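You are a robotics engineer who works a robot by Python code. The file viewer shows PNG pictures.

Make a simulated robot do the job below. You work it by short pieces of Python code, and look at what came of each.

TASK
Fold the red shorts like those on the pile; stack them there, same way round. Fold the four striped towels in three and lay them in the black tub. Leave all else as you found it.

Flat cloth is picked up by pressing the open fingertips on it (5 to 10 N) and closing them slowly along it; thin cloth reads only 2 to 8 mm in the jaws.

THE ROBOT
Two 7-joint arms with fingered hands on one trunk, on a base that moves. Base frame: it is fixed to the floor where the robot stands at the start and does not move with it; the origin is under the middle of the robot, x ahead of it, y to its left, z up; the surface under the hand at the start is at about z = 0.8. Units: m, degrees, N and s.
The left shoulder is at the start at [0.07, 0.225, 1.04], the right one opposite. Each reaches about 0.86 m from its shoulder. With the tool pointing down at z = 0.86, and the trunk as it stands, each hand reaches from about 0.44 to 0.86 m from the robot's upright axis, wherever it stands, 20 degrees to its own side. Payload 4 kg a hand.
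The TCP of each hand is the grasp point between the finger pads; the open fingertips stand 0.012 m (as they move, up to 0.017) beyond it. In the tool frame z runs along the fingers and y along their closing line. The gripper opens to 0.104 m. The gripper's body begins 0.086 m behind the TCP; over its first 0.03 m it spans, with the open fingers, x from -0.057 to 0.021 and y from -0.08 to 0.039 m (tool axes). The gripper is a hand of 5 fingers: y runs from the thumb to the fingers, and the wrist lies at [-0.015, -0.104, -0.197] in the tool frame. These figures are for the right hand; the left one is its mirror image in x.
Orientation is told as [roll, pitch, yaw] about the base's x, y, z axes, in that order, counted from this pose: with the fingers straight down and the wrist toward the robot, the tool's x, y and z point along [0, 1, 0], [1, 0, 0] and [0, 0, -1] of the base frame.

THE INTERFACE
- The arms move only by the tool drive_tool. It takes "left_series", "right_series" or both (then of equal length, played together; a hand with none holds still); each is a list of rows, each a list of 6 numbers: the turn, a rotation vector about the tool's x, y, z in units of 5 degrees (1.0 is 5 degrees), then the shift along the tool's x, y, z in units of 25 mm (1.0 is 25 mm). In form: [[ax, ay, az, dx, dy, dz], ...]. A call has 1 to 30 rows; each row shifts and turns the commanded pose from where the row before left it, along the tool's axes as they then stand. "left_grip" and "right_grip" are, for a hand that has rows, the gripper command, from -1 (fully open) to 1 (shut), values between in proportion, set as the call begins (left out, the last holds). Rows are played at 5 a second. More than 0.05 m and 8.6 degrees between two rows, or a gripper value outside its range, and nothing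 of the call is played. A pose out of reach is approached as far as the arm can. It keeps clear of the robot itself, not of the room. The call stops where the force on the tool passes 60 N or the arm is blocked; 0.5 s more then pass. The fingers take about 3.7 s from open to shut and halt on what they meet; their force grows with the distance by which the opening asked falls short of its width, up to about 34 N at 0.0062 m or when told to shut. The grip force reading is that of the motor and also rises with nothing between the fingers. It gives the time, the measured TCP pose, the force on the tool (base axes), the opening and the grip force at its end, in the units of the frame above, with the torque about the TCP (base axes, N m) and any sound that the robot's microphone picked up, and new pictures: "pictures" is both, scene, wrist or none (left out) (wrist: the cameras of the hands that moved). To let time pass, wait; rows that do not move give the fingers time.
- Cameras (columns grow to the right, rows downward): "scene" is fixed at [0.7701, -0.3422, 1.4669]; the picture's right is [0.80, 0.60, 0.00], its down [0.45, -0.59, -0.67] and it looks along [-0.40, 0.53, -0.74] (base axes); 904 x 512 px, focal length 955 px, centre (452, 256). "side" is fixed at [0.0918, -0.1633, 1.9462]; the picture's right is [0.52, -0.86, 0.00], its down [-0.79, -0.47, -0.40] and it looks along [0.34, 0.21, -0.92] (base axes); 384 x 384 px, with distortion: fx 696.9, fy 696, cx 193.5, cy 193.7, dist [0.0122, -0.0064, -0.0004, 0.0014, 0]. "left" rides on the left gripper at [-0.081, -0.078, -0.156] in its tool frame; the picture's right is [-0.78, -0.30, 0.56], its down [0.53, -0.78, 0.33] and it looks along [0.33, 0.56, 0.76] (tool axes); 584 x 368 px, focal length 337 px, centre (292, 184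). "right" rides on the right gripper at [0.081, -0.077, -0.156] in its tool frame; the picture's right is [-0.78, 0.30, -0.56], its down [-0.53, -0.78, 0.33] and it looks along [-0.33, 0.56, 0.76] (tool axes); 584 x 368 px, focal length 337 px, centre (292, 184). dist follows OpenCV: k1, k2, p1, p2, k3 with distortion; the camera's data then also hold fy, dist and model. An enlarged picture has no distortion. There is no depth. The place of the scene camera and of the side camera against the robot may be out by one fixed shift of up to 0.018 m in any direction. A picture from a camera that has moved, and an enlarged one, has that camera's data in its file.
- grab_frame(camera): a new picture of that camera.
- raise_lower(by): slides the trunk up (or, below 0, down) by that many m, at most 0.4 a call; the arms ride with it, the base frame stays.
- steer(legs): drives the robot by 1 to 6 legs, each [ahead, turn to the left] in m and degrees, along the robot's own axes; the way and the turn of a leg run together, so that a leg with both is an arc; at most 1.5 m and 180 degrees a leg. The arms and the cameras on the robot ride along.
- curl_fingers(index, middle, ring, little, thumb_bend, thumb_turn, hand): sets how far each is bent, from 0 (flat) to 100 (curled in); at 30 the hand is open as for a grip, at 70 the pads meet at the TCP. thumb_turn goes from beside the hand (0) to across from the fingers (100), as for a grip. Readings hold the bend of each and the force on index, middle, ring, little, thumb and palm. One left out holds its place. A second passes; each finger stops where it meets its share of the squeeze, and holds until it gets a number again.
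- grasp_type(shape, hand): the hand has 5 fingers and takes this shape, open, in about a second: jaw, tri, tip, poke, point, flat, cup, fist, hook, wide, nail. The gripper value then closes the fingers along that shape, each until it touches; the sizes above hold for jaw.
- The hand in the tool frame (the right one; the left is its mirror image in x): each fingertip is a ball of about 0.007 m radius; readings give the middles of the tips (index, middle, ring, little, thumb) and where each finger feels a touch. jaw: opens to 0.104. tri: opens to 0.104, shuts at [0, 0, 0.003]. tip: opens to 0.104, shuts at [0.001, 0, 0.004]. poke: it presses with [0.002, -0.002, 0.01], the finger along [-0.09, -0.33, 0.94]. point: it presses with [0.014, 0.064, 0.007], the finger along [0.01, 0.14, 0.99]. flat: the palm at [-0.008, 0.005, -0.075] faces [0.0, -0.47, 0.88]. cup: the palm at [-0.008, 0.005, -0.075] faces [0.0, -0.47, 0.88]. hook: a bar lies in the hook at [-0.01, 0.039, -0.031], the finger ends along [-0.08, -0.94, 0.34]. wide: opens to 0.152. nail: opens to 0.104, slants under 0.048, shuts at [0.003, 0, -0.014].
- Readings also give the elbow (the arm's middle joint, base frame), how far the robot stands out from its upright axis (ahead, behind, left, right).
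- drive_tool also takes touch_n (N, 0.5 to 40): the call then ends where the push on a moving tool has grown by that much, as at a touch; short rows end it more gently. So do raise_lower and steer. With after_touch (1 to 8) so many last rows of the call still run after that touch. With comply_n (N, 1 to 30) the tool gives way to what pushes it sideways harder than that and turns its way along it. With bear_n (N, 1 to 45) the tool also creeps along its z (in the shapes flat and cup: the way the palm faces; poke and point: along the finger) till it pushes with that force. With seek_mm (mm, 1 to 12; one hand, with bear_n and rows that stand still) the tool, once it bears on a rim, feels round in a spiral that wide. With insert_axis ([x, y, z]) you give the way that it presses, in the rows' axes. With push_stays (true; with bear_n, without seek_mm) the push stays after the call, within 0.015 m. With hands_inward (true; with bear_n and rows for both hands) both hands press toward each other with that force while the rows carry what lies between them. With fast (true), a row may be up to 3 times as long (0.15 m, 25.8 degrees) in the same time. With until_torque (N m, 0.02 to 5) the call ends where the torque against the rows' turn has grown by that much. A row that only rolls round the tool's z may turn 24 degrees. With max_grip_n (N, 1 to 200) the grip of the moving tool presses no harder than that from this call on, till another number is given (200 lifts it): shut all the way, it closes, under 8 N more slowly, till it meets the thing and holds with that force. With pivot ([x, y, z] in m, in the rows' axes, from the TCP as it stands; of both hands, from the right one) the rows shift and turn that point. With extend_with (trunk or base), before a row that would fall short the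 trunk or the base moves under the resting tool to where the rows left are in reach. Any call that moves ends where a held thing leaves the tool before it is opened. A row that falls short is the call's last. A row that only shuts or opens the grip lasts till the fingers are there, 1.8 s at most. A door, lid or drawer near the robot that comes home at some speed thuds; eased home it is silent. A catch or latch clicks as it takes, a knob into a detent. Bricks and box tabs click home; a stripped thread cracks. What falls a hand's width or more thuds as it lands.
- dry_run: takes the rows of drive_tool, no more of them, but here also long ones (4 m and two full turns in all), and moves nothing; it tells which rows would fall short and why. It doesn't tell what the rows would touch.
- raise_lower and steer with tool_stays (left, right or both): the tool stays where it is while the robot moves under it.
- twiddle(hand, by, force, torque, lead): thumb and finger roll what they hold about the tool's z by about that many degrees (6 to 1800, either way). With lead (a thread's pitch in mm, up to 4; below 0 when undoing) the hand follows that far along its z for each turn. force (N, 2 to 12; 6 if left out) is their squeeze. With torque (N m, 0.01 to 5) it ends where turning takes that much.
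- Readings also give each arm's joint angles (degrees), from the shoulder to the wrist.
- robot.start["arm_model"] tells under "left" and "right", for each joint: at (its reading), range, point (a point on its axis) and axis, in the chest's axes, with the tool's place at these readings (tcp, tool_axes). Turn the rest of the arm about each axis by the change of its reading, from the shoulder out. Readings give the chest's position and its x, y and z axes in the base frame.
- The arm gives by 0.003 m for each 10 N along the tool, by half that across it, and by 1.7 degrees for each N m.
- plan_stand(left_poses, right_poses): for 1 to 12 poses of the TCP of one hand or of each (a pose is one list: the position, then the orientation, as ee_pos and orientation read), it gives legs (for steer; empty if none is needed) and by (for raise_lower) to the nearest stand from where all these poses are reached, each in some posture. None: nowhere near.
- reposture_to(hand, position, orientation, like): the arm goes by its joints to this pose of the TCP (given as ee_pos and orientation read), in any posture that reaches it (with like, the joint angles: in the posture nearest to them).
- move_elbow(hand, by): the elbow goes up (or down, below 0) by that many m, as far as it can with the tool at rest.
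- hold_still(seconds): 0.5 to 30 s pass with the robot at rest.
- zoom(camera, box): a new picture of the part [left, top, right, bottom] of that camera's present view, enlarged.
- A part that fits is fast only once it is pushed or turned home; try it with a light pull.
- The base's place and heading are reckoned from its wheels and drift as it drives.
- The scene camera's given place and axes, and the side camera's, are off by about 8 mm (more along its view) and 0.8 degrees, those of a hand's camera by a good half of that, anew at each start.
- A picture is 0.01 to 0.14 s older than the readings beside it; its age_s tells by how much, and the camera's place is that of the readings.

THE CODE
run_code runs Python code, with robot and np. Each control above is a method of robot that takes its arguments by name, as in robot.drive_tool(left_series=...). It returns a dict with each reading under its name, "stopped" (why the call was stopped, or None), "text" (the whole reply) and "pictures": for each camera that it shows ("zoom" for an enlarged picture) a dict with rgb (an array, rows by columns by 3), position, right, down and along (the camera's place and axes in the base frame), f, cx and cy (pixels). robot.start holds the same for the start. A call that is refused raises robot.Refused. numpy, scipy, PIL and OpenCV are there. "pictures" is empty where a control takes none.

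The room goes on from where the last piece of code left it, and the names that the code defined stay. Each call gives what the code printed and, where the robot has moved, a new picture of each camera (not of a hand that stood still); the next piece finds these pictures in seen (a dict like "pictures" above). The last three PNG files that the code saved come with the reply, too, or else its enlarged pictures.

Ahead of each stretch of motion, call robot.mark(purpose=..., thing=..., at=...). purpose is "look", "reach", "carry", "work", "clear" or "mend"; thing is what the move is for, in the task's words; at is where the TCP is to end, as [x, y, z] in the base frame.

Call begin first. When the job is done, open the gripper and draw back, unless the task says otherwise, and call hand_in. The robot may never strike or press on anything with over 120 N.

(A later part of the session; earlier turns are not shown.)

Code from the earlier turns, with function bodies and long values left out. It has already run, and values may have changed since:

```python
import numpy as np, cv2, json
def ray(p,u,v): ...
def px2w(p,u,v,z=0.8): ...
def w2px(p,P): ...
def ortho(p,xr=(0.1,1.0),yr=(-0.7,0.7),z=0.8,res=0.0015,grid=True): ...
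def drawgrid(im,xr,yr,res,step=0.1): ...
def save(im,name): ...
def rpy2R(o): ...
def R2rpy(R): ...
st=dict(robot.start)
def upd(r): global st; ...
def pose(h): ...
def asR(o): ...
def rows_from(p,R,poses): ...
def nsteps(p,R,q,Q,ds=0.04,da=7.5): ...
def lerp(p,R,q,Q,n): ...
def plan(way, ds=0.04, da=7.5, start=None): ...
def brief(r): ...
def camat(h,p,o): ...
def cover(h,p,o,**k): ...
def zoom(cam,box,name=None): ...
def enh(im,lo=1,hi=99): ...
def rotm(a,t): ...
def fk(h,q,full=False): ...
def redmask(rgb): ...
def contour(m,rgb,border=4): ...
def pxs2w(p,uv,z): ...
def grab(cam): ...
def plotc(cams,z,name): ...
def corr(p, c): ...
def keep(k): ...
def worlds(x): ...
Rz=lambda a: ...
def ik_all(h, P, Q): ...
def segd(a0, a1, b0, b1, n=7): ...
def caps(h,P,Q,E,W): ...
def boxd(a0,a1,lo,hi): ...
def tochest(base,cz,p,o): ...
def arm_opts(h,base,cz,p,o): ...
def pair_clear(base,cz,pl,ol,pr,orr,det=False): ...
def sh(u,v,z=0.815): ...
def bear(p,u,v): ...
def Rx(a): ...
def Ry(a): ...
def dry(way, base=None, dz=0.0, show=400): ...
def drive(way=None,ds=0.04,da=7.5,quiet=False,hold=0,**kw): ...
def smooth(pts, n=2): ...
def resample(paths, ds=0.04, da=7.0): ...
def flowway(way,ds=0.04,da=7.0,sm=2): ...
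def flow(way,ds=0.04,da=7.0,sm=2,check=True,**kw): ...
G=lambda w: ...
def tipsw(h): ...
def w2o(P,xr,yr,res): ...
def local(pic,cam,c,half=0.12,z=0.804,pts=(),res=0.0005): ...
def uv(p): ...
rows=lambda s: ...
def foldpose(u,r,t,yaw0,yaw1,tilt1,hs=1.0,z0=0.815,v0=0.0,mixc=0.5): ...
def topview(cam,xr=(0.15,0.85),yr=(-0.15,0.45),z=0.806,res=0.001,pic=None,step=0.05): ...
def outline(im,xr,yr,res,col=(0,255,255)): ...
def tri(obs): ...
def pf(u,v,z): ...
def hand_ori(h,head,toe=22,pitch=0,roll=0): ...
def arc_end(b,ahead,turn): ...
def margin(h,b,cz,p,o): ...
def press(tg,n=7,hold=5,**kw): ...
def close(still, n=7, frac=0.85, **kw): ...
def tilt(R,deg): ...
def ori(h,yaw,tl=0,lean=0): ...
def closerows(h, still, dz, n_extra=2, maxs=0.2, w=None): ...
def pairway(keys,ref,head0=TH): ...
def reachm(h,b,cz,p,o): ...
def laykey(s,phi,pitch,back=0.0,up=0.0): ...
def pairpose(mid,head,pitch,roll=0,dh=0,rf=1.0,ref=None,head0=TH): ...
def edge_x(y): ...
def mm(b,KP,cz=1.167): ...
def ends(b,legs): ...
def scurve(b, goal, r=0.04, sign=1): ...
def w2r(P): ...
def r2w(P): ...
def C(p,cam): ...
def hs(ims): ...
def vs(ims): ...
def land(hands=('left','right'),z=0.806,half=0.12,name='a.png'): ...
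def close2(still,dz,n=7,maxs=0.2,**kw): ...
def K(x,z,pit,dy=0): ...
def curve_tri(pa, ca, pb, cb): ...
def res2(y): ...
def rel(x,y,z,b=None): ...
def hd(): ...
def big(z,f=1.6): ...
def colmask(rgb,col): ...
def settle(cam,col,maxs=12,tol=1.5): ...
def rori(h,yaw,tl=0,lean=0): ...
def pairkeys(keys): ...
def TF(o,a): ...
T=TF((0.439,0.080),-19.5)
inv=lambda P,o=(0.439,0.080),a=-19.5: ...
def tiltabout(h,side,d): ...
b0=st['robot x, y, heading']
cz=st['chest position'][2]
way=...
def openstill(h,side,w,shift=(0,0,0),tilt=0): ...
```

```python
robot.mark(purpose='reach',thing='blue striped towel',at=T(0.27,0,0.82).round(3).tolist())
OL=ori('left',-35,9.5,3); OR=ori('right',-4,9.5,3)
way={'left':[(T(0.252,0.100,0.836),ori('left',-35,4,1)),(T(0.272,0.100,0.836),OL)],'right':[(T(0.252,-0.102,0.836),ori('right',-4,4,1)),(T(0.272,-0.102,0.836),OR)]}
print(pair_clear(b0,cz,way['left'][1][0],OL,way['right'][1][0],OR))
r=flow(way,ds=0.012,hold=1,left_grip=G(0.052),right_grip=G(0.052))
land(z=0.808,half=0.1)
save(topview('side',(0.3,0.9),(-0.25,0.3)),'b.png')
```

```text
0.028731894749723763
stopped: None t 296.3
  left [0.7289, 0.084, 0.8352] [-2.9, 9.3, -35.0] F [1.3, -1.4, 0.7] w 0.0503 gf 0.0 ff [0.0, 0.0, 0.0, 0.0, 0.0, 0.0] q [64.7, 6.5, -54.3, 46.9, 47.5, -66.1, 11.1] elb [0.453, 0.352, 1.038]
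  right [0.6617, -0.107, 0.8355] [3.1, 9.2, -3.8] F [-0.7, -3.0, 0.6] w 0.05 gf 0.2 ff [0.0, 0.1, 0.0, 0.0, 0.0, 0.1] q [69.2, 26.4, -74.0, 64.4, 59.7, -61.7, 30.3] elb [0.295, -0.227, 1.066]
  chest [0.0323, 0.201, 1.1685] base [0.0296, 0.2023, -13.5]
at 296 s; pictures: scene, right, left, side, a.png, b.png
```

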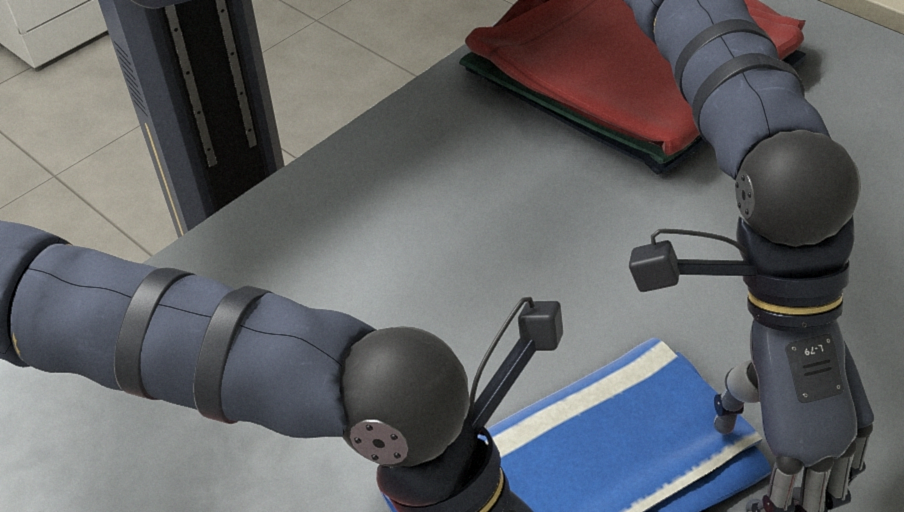

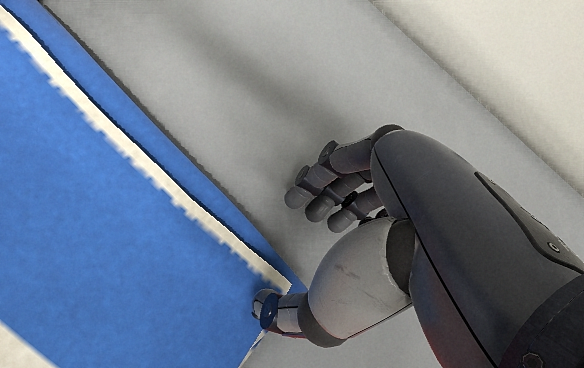

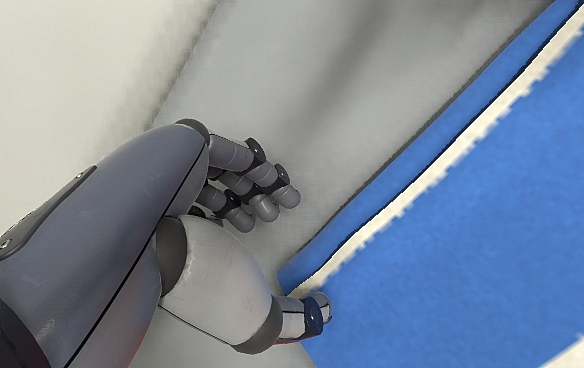

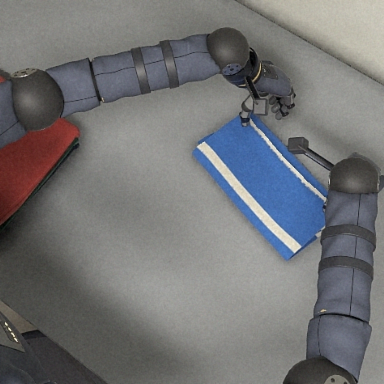

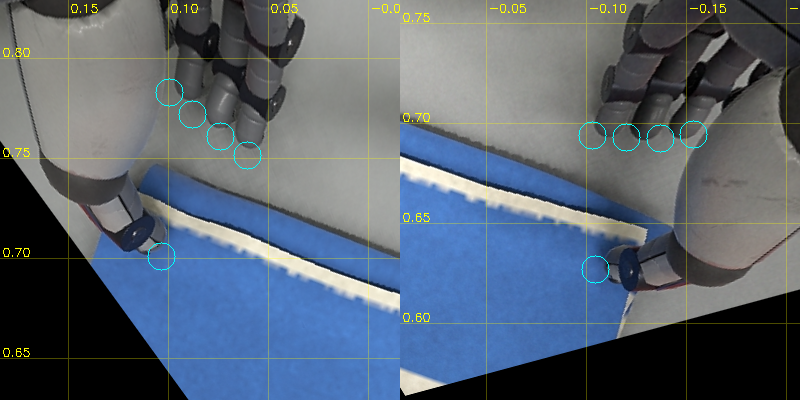

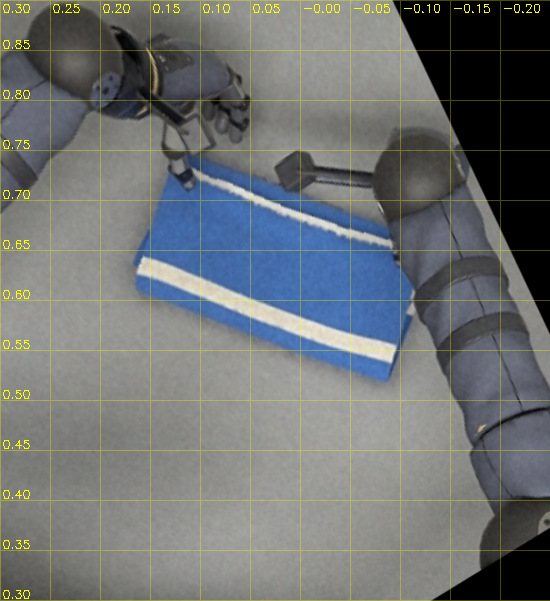

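```python
gl=T(0.265,0.097,0.82); gr=T(0.265,-0.099,0.82)
r=drive({'left':[(gl+[0,0,0.008],OL)],'right':[(gr+[0,0,0.008],OR)]},ds=0.012,quiet=True)
r=press({'left':(gl,OL),'right':(gr,OR)},n=8)
print(tipsw('left').round(4),'\n',tipsw('right').round(4))
```

```text
stopped: None t 298.7
  left [0.7194, 0.0826, 0.8169] [-3.0, 9.0, -34.8] F [1.1, -0.8, 6.0] w 0.0517 gf 0.0 ff [0.7, 5.0, 0.0, 0.0, 0.0, 0.0] q [62.4, 6.7, -54.7, 48.3, 46.1, -64.6, 12.5] elb [0.447, 0.355, 1.026]
  right [0.6555, -0.1012, 0.8161] [2.9, 8.8, -4.5] F [1.0, -3.9, 9.0] w 0.0521 gf 0.1 ff [0.0, 8.2, 0.0, 0.0, 0.0, 0.1] q [67.0, 26.2, -74.5, 65.3, 57.1, -60.0, 32.6] elb [0.291, -0.226, 1.055]
  chest [0.0304, 0.2016, 1.1685] base [0.0297, 0.2023, -13.5]
[[0.742 0.059 0.808]
 [0.752 0.073 0.808]
 [0.762 0.087 0.81 ]
 [0.773 0.098 0.821]
 [0.691 0.102 0.819]] 
 [[ 0.688 -0.098  0.807]
 [ 0.686 -0.115  0.807]
 [ 0.686 -0.132  0.809]
 [ 0.688 -0.148  0.821]
 [ 0.621 -0.098  0.819]]
at 299 s; pictures: scene, right, left, side
```

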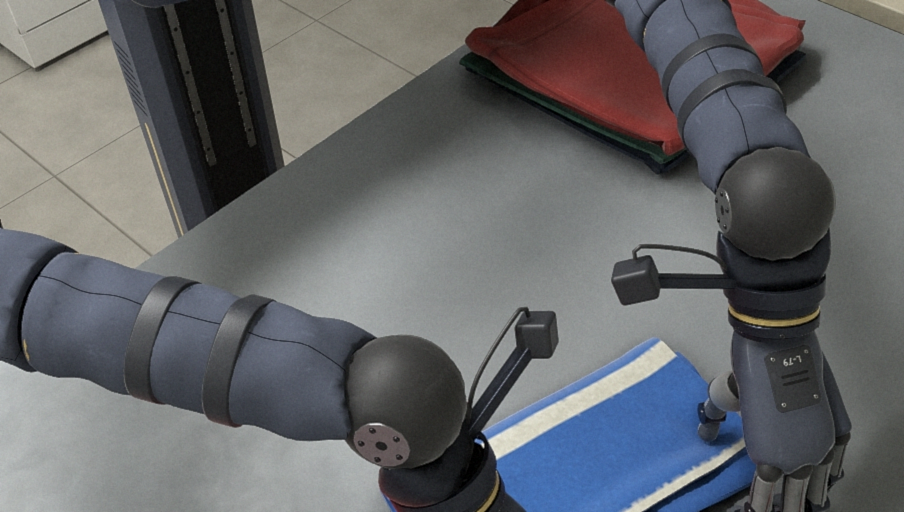

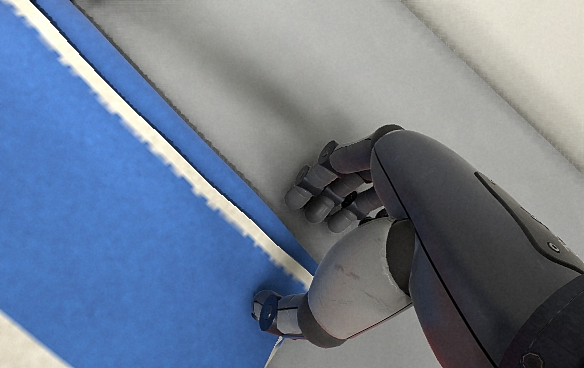

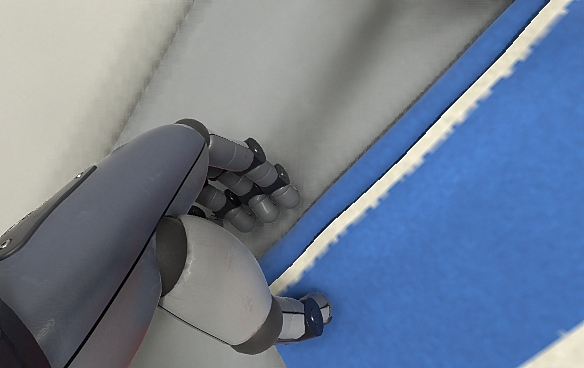

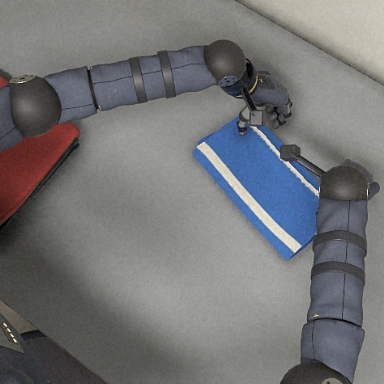

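```python
r=press({h:tiltabout(h,'fingers',-1.8) for h in ('left','right')},n=8,hold=2)
r=close2({'left':'thumb','right':'thumb'},0.008,n=8,maxs=0.26,max_grip_n=18)
save(hs([big(zoom('left',[200,150,460,360]),1.3),big(zoom('right',[124,150,384,360]),1.3)]),'a.png')
```

```text
stopped: None t 299.8
  left [0.719, 0.0828, 0.8164] [-3.1, 7.4, -34.8] F [-0.4, -0.4, 8.7] w 0.0515 gf 0.0 ff [0.1, 6.9, 0.0, 0.0, 0.1, 0.0] q [61.3, 7.8, -54.6, 50.7, 45.4, -63.5, 13.5] elb [0.446, 0.362, 1.021]
  right [0.6544, -0.1012, 0.8155] [2.8, 7.1, -4.5] F [0.3, -2.4, 5.3] w 0.0519 gf 0.0 ff [0.0, 5.5, 0.1, 0.1, 0.1, 0.0] q [66.4, 27.3, -74.5, 67.4, 55.2, -58.8, 34.4] elb [0.286, -0.23, 1.052]
  chest [0.0299, 0.2017, 1.1685] base [0.0296, 0.2023, -13.5]
stopped: None t 302.7
  left [0.6979, 0.0939, 0.8151] [-3.4, 15.7, -35.3] F [-1.2, -2.3, 7.7] w 0.0 gf 18.0 ff [0.2, 0.1, 0.0, 0.1, 0.1, 0.0] q [62.8, 6.6, -54.7, 48.3, 48.1, -71.4, 12.1] elb [0.448, 0.354, 1.028]
  right [0.6311, -0.097, 0.815] [3.4, 15.4, -3.7] F [2.1, -0.6, 6.8] w 0.0 gf 18.0 ff [0.0, 0.0, 0.1, 0.1, 0.0, 0.1] q [67.3, 26.3, -74.0, 65.4, 61.6, -66.2, 30.4] elb [0.291, -0.226, 1.056]
  chest [0.0298, 0.2018, 1.1685] base [0.0296, 0.2023, -13.5]
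at 303 s; pictures: scene, right, left, side, a.png
```

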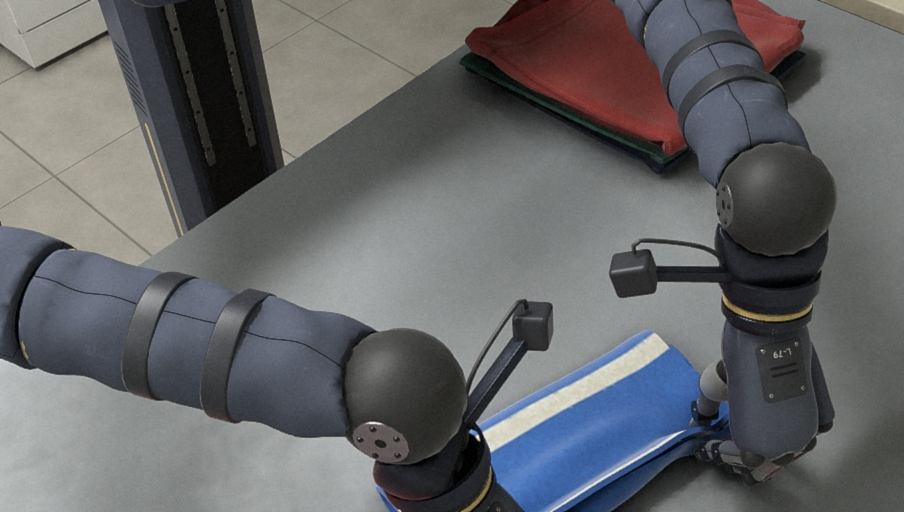

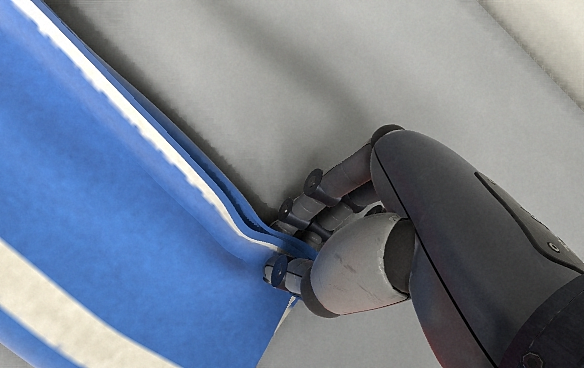

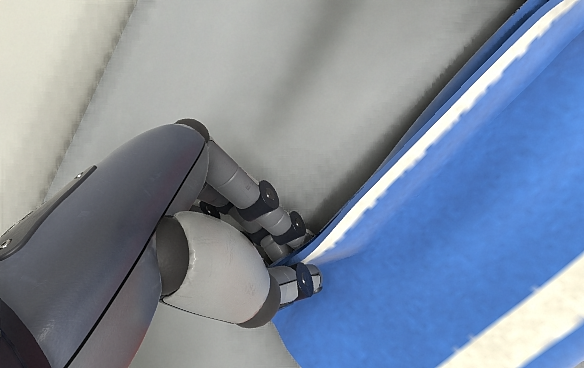

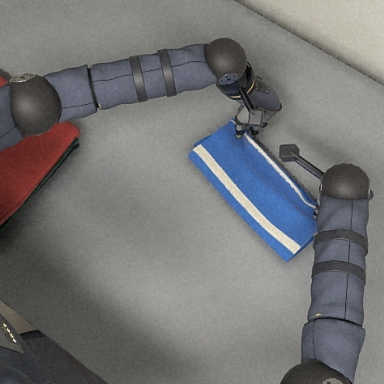

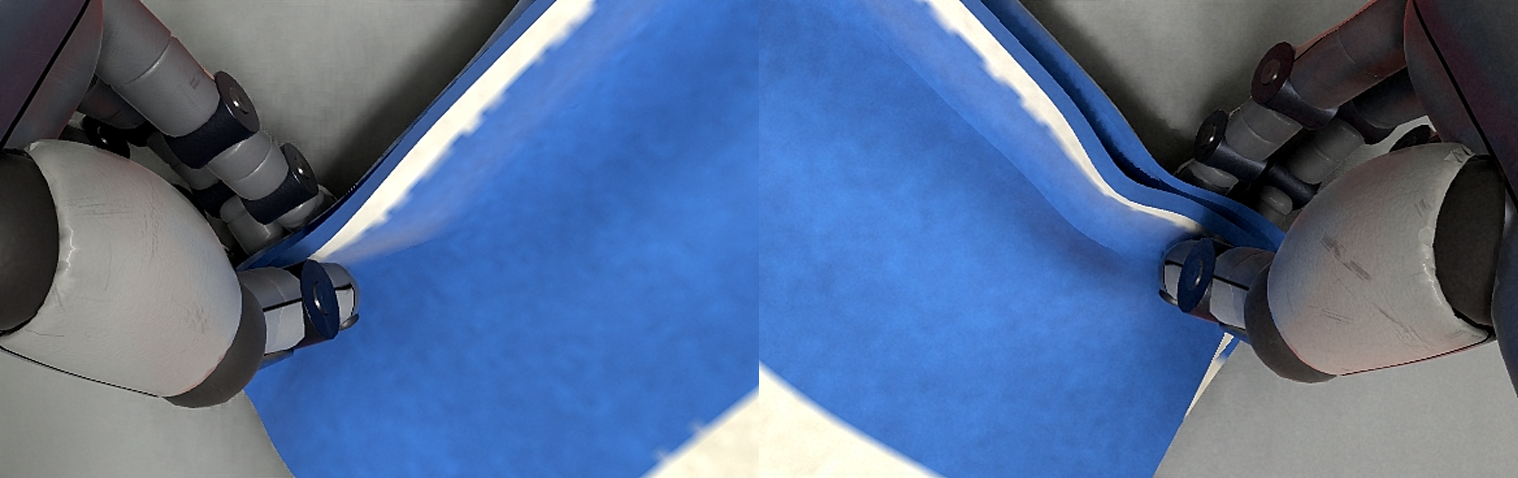

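```python
print({k:v for k,v in st.items() if 'out' in k or 'stand' in k or 'ahead' in k})
robot.mark(purpose='carry',thing='blue striped towel',at=[0.62,-0.945,0.83])
H=hd(); pl,_=pose('left'); pr,_=pose('right'); m=(pl+pr)/2; sp=np.linalg.norm(pl-pr)/2; print(m,sp)
def kk(mid,h,sp,ti=16,tl=10,ln=3): return (np.array(mid),h,sp,0,ori('left',h-ti,tl,ln),ori('right',h+ti,tl,ln))
keys=[kk(m+Rz(-19.5)@np.array([-0.03,0,0.09]),-19.5,sp,16,13),kk(rel(0.55,-0.03,1.02),H-2,sp,17,6),kk(rel(0.50,0,1.10),H,sp,17,2)]
r=flow(pairkeys(keys),ds=0.03,hold=1)
```

```text
{'stands out': [0.74, 0.27, 0.33, 0.43], "left joints allow a turn about the tool's z of": [30.0, -60.0], "right joints allow a turn about the tool's z of": [80.0, -60.0], 'left hand out of reach, approached as far as the arm can': "row 1 (row 1: the arm would meet the robot's body; short by 0.006 m and 0.0 degrees)"}
[ 0.664 -0.002  0.815] 0.10112499690976509
stopped: None t 306.0
  left [0.5417, 0.1837, 1.0946] [-2.8, 2.5, -30.3] F [-0.9, -2.4, -0.5] w 0.0 gf 18.7 ff [0.0, 0.1, 0.1, 0.1, 0.0, 0.0] q [78.1, 35.6, -50.7, 116.1, 66.1, -101.5, 51.6] elb [0.462, 0.513, 1.124]
  right [0.494, -0.0128, 1.0944] [2.7, 2.7, 3.4] F [1.4, 2.3, 0.3] w 0.0 gf 17.9 ff [0.1, 0.1, 0.0, 0.0, 0.1, 0.1] q [86.7, 39.2, -61.6, 115.7, 71.2, -93.8, 54.6] elb [0.26, -0.286, 1.163]
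  chest [0.0327, 0.2008, 1.169] base [0.0296, 0.2023, -13.5]
at 306 s; pictures: scene, right, left, side
```

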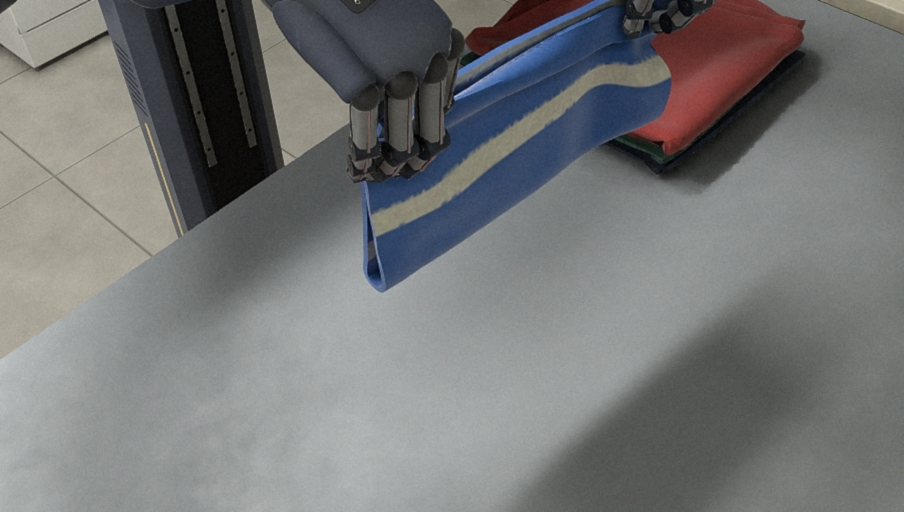

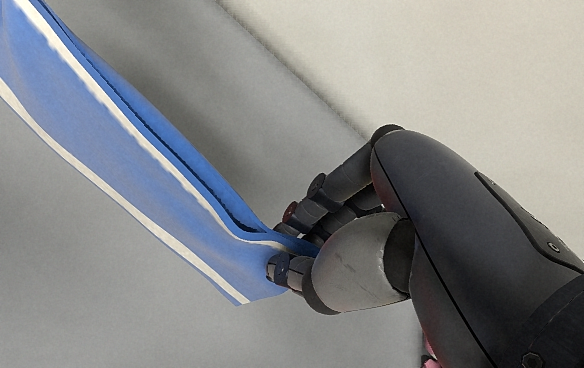

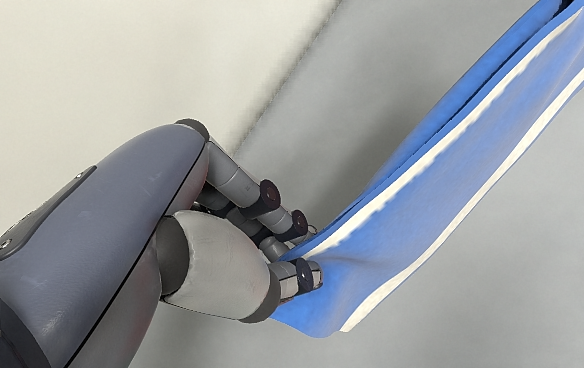

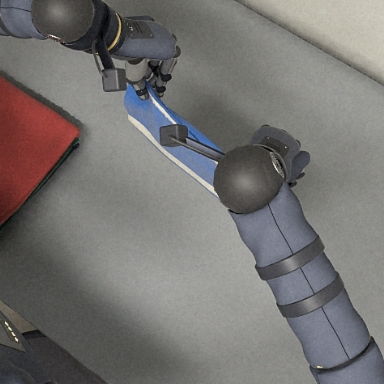

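```python
print([l for l in r['text'].split('\n') if 'stands' in l], st['stands out'])
b=st['robot x, y, heading']; legs=[[-0.12,-84],[0.72,0]]; print(ends(b,legs))
r=upd(robot.steer(legs=legs)); brief(r); print(st['stands out'])
L=grab('left');R_=grab('right')
save(hs([topview('right',(-0.3,0.95),(-1.5,-0.2),res=0.002,pic=R_,step=0.1),topview('left',(-0.9,0.35),(-1.9,-0.6),z=0,res=0.002,pic=L,step=0.1)]),'a.png')
```

```text
['stands out: [0.55, 0.27, 0.48, 0.5]'] [0.55, 0.27, 0.48, 0.5]
(np.float64(-0.12642196137102724), np.float64(-0.42126702519717063), -97.5)
stopped: None t 314.8
  left [-0.119, -0.9373, 1.0957] [-2.8, 2.2, -115.4] F [-2.2, 0.0, 0.2] w 0.0 gf 18.9 ff [0.0, 0.0, 0.0, 0.1, 0.1, 0.0] q [78.2, 35.5, -50.7, 116.1, 65.9, -101.4, 51.5] elb [0.202, -0.83, 1.124]
  right [-0.3184, -0.9075, 1.0948] [2.7, 2.4, -81.4] F [2.9, -1.6, -0.1] w 0.0 gf 18.1 ff [0.1, 0.0, 0.1, 0.1, 0.0, 0.1] q [86.5, 39.2, -61.5, 115.7, 71.0, -93.5, 54.4] elb [-0.612, -0.699, 1.162]
  chest [-0.1458, -0.4284, 1.169] base [-0.1454, -0.4239, -98.5]
[0.55, 0.27, 0.48, 0.5]
at 315 s; pictures: scene, right, left, side, a.png
```

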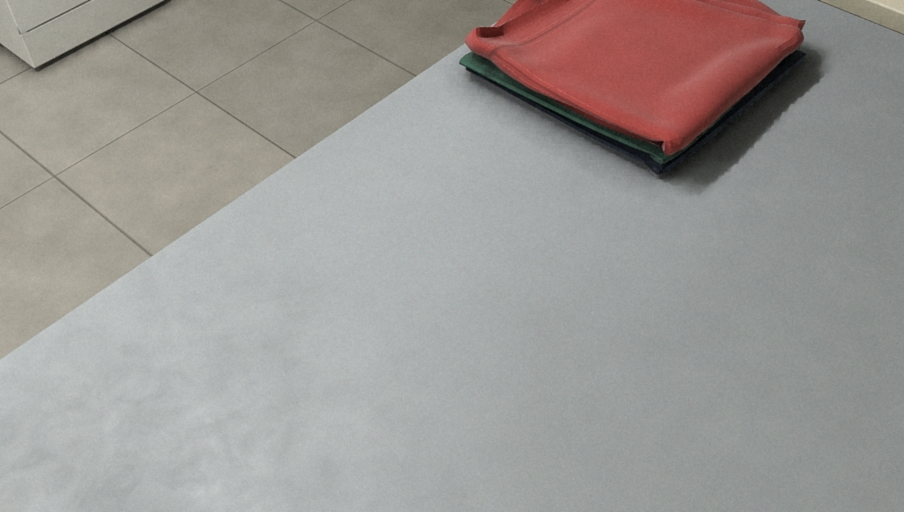

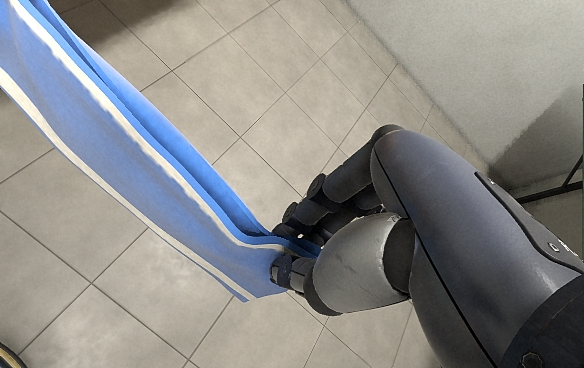

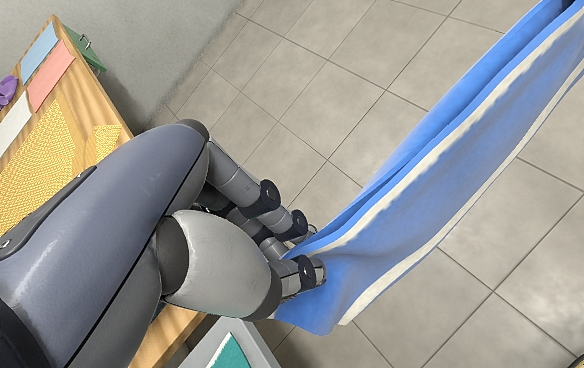

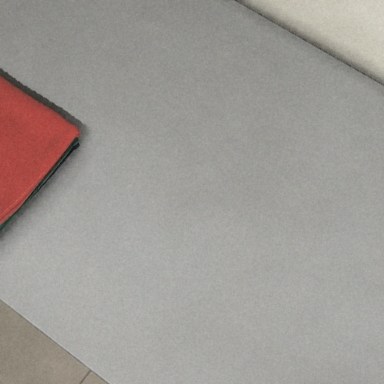

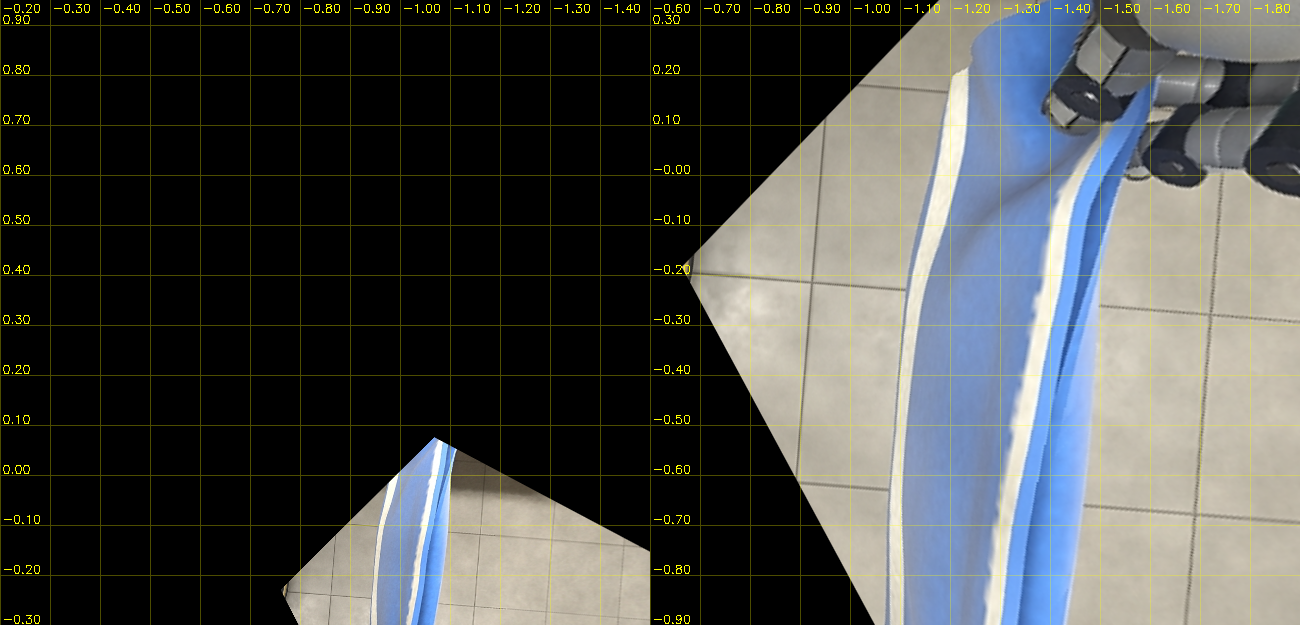

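```python
cl=C(L,'left')
for uv in ((221,317),(243,319),(180,368),(275,368),(232,333),(208,316),(160,368)): print(uv,px2w(cl,*uv,0.8).round(3))
save(big(zoom('left',[100,260,400,368]),1.5),'a.png')
import os; print(sorted(os.listdir('.'))[:50])
```

```text
(221, 317) [ 0.113 -1.149  0.8  ]
(243, 319) [ 0.084 -1.113  0.8  ]
(180, 368) [ 0.227 -1.155  0.8  ]
(275, 368) [ 0.089 -1.023  0.8  ]
(232, 333) [ 0.113 -1.114  0.8  ]
(208, 316) [ 0.132 -1.172  0.8  ]
(160, 368) [ 0.262 -1.189  0.8  ]
['.link', '.mark', '.new', '.shown', 'a.png', 'b.png', 'c.png', 'now.json', 'pics', 'printed.txt']
at 317 s; pictures: a.png
```

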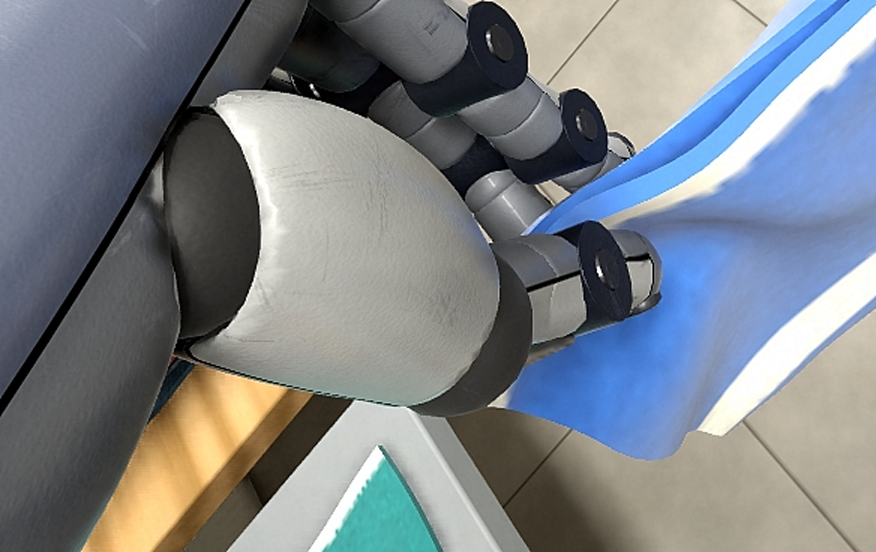

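```python
b=st['robot x, y, heading']; legs=[[0.295,0],[0.17,93.5]]; print(ends(b,legs))
r=upd(robot.steer(legs=legs)); brief(r)
L=grab('left');R_=grab('right')
save(hs([topview('left',(0.2,0.95),(-1.3,-0.55),z=0.915,res=0.00125,pic=L),topview('right',(0.2,0.95),(-1.3,-0.55),z=0.915,res=0.00125,pic=R_)]),'a.png')
```

```text
(np.float64(-0.0950532696971326), np.float64(-0.8348353291535964), -5.0)
stopped: None t 323.1
  left [0.4117, -0.7881, 1.0952] [-2.9, 2.2, -21.8] F [-0.7, -0.3, 0.7] w 0.0 gf 17.9 ff [0.0, 0.0, 0.0, 0.0, 0.1, 0.0] q [78.1, 35.4, -50.7, 116.1, 65.9, -101.4, 51.5] elb [0.2841, -0.475, 1.124]
  right [0.3945, -0.9879, 1.0942] [2.8, 2.5, 12.1] F [2.0, 1.5, -0.7] w 0.0 gf 18.3 ff [0.1, 0.0, 0.0, 0.0, 0.0, 0.1] q [86.5, 39.1, -61.5, 115.6, 71.0, -93.6, 54.5] elb [0.204, -1.294, 1.162]
  chest [-0.0944, -0.846, 1.169] base [-0.096, -0.8479, -5.1]
at 323 s; pictures: scene, right, left, side, a.png
```

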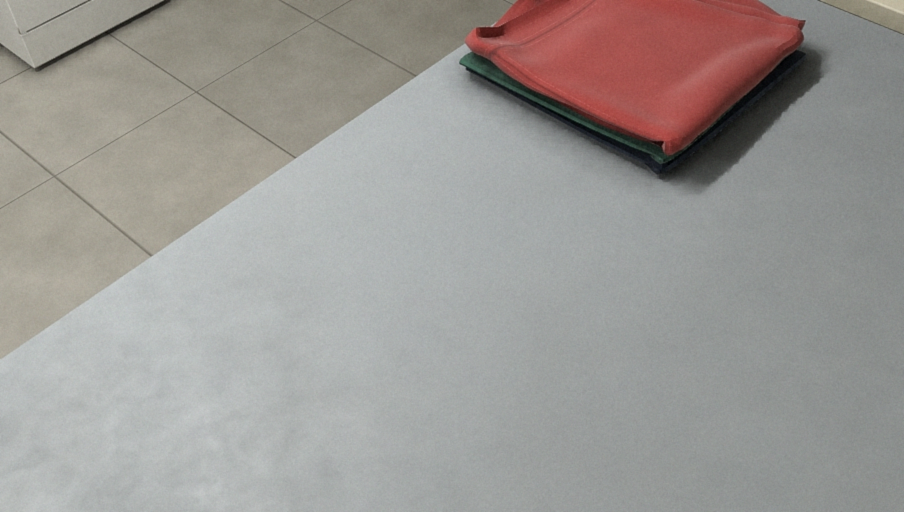

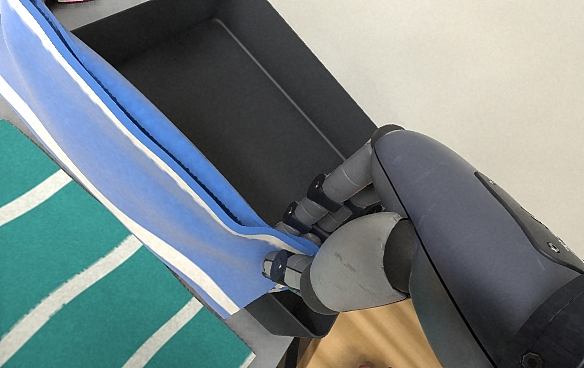

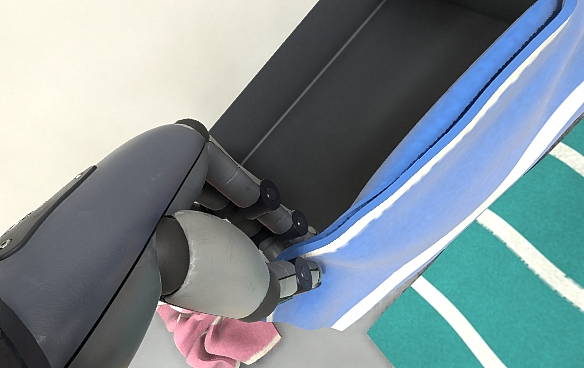

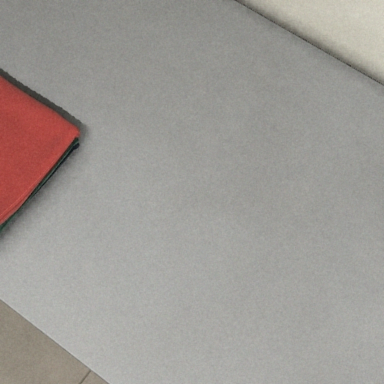

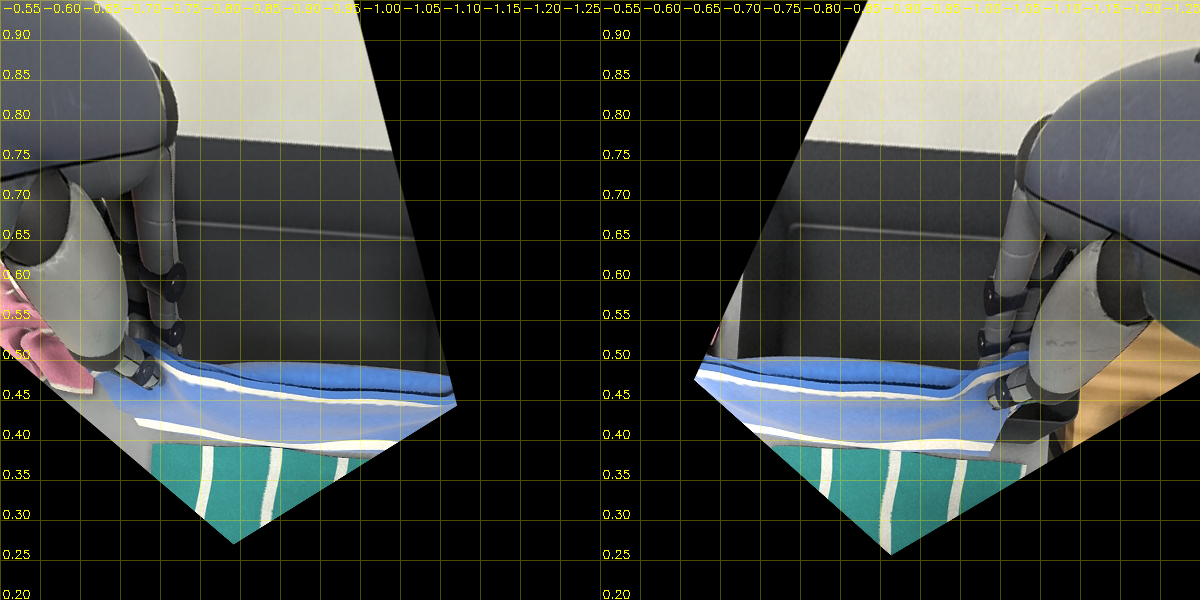

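```python
def gam(im,g=0.5): return (255*(im/255.)**g).astype(np.uint8)
save(hs([cv2.resize(gam(L['rgb']),None,fx=1.5,fy=1.5),cv2.resize(gam(R_['rgb']),None,fx=1.5,fy=1.5)]),'a.png')
z1=zoom('right',[200,260,400,368]); z2=zoom('right',[20,0,300,100]); z3=zoom('left',[300,0,584,100])
save(vs([gam(z1['rgb']),gam(z2['rgb']),gam(z3['rgb'])]),'b.png'); print(z1['rgb'].shape,z2['rgb'].shape,z3['rgb'].shape)
```

```text
(368, 584, 3) (368, 584, 3) (368, 584, 3)
at 324 s; pictures: a.png, b.png
```

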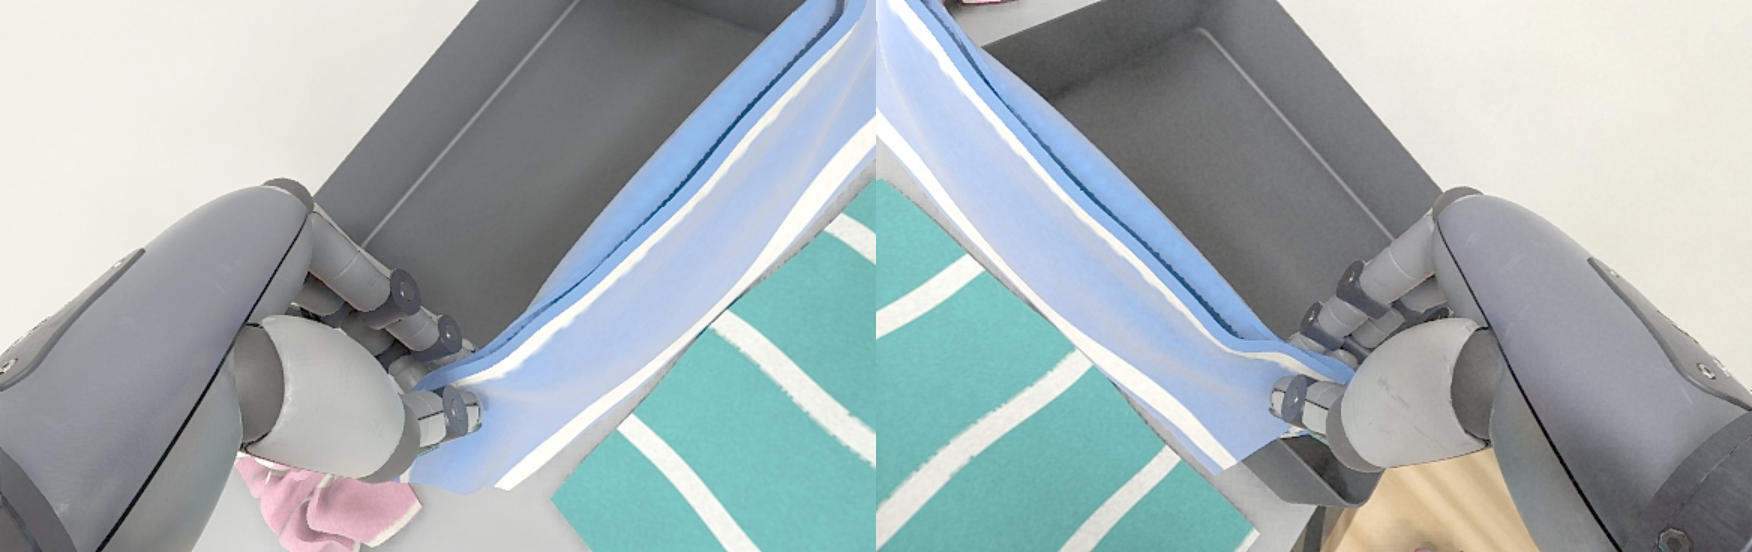

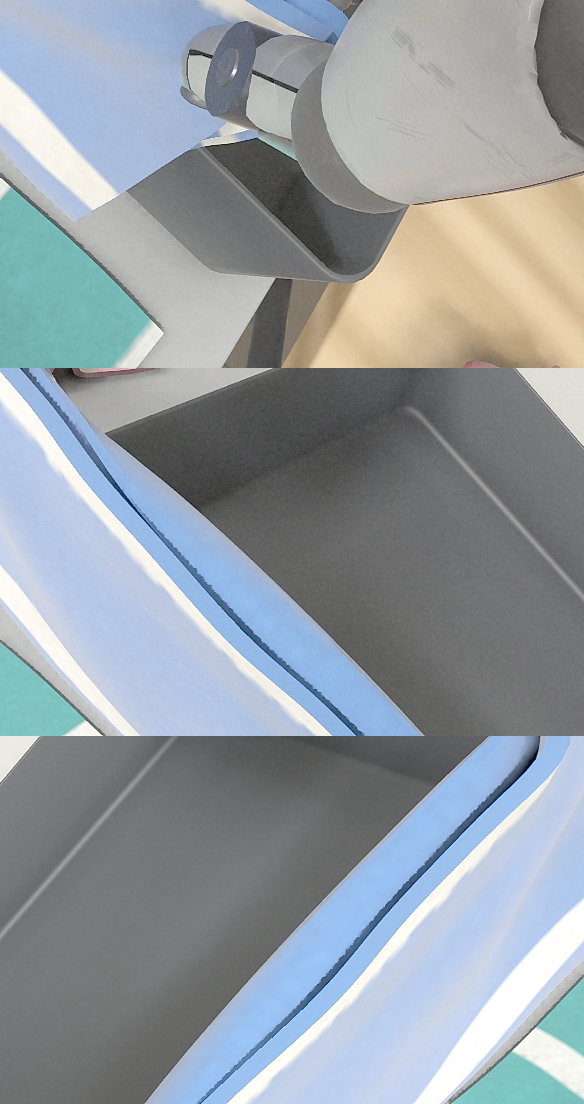

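```python
c1,c2,c3=C(z1,'right'),C(z2,'right'),C(z3,'left')
print('near bottom outer',[px2w(c1,*p,0.8).round(3) for p in ((128,193),(210,268),(225,273))])
for z in (0.9,0.915,0.93):
    print(z,'near rim',[px2w(c1,*p,z).round(3) for p in ((200,149),(325,272),(345,279),(372,267),(406,207))])
    print(z,'left rim',[px2w(c2,*p,z).round(3) for p in ((107,432-368),(280,0))],'far rim',[px2w(c2,*p,z).round(3) for p in ((515,0),(583,75))])
print('floor far-left',[px2w(c2,*p,0.806).round(3) for p in ((410,42),(583,228),(205,135),(300,88))])
print('floor right',[px2w(c3,*p,0.806).round(3) for p in ((300,8),(430,44),(168,5),(2,198))])
print('teal', px2w(C(L,'left'),368,333,0.803).round(3), px2w(c1,163,333,0.803).round(3))
```

```text
near bottom outer [array([ 0.427, -1.083,  0.8  ]), array([ 0.425, -1.138,  0.8  ]), array([ 0.427, -1.146,  0.8  ])]
0.9 near rim [array([ 0.432, -1.065,  0.9  ]), array([ 0.426, -1.138,  0.9  ]), array([ 0.43 , -1.147,  0.9  ]), array([ 0.441, -1.156,  0.9  ]), array([ 0.471, -1.159,  0.9  ])]
0.9 left rim [array([ 0.512, -0.712,  0.9  ]), array([ 0.628, -0.722,  0.9  ])] far rim [array([ 0.796, -0.8  ,  0.9  ]), array([ 0.793, -0.875,  0.9  ])]
0.915 near rim [array([ 0.427, -1.059,  0.915]), array([ 0.422, -1.129,  0.915]), array([ 0.425, -1.138,  0.915]), array([ 0.435, -1.147,  0.915]), array([ 0.464, -1.149,  0.915])]
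0.915 left rim [array([ 0.504, -0.722,  0.915]), array([ 0.614, -0.731,  0.915])] far rim [array([ 0.776, -0.805,  0.915]), array([ 0.773, -0.877,  0.915])]
0.93 near rim [array([ 0.422, -1.054,  0.93 ]), array([ 0.417, -1.12 ,  0.93 ]), array([ 0.42 , -1.129,  0.93 ]), array([ 0.43 , -1.137,  0.93 ]), array([ 0.457, -1.14 ,  0.93 ])]
0.93 left rim [array([ 0.495, -0.731,  0.93 ]), array([ 0.601, -0.739,  0.93 ])] far rim [array([ 0.756, -0.81 ,  0.93 ]), array([ 0.753, -0.88 ,  0.93 ])]
floor far-left [array([ 0.779, -0.746,  0.806]), array([ 0.769, -0.96 ,  0.806]), array([ 0.575, -0.725,  0.806]), array([ 0.661, -0.731,  0.806])]
floor right [array([ 0.647, -1.163,  0.806]), array([ 0.543, -1.16 ,  0.806]), array([ 0.758, -1.136,  0.806]), array([ 0.771, -0.92 ,  0.806])]
teal [ 0.418 -0.711  0.803] [ 0.389 -1.132  0.803]
at 324 s; pictures: none, as the robot has not moved
```

```python
TB=TF((0.605,-0.944),-3.5); HB=-3.5
keys=[kk(TB(-0.11,0,1.07),HB,sp,17,2),kk(TB(-0.112,0,0.925),HB,sp,17,3),kk(TB(-0.085,0,0.888),HB,sp,17,5),kk(TB(-0.035,0,0.85),HB,sp,17,8),kk(TB(0.010,0,0.830),HB,sp,17,9)]
way=pairkeys(keys); print(dry(flowway(way)))
r=flow(pairkeys(keys[:2]),ds=0.035,quiet=True)
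r=flow(pairkeys(keys[2:]),ds=0.02,hold=1)
save(hs([topview('left',(0.35,0.85),(-1.2,-0.68),z=0.815),topview('right',(0.35,0.85),(-1.2,-0.68),z=0.815)]),'a.png')
```

```text
every row is in reach
stopped: None t 328.3
  left [0.6205, -0.8427, 0.8309] [-3.1, 9.2, -20.5] F [-1.7, -3.6, 0.1] w 0.0 gf 18.0 ff [0.1, 0.1, 0.0, 0.1, 0.1, 0.0] q [67.5, 8.8, -63.0, 45.6, 52.5, -62.5, 18.7] elb [0.304, -0.623, 1.052]
  right [0.6076, -1.0446, 0.83] [3.1, 9.3, 13.4] F [-0.5, 0.7, -0.3] w 0.0 gf 18.0 ff [0.1, 0.0, 0.0, 0.0, 0.0, 0.1] q [69.6, 17.0, -68.8, 46.4, 64.4, -59.3, 9.7] elb [0.25, -1.182, 1.065]
  chest [-0.0956, -0.8463, 1.1696] base [-0.0961, -0.8479, -5.1]
at 328 s; pictures: scene, right, left, side, a.png
```

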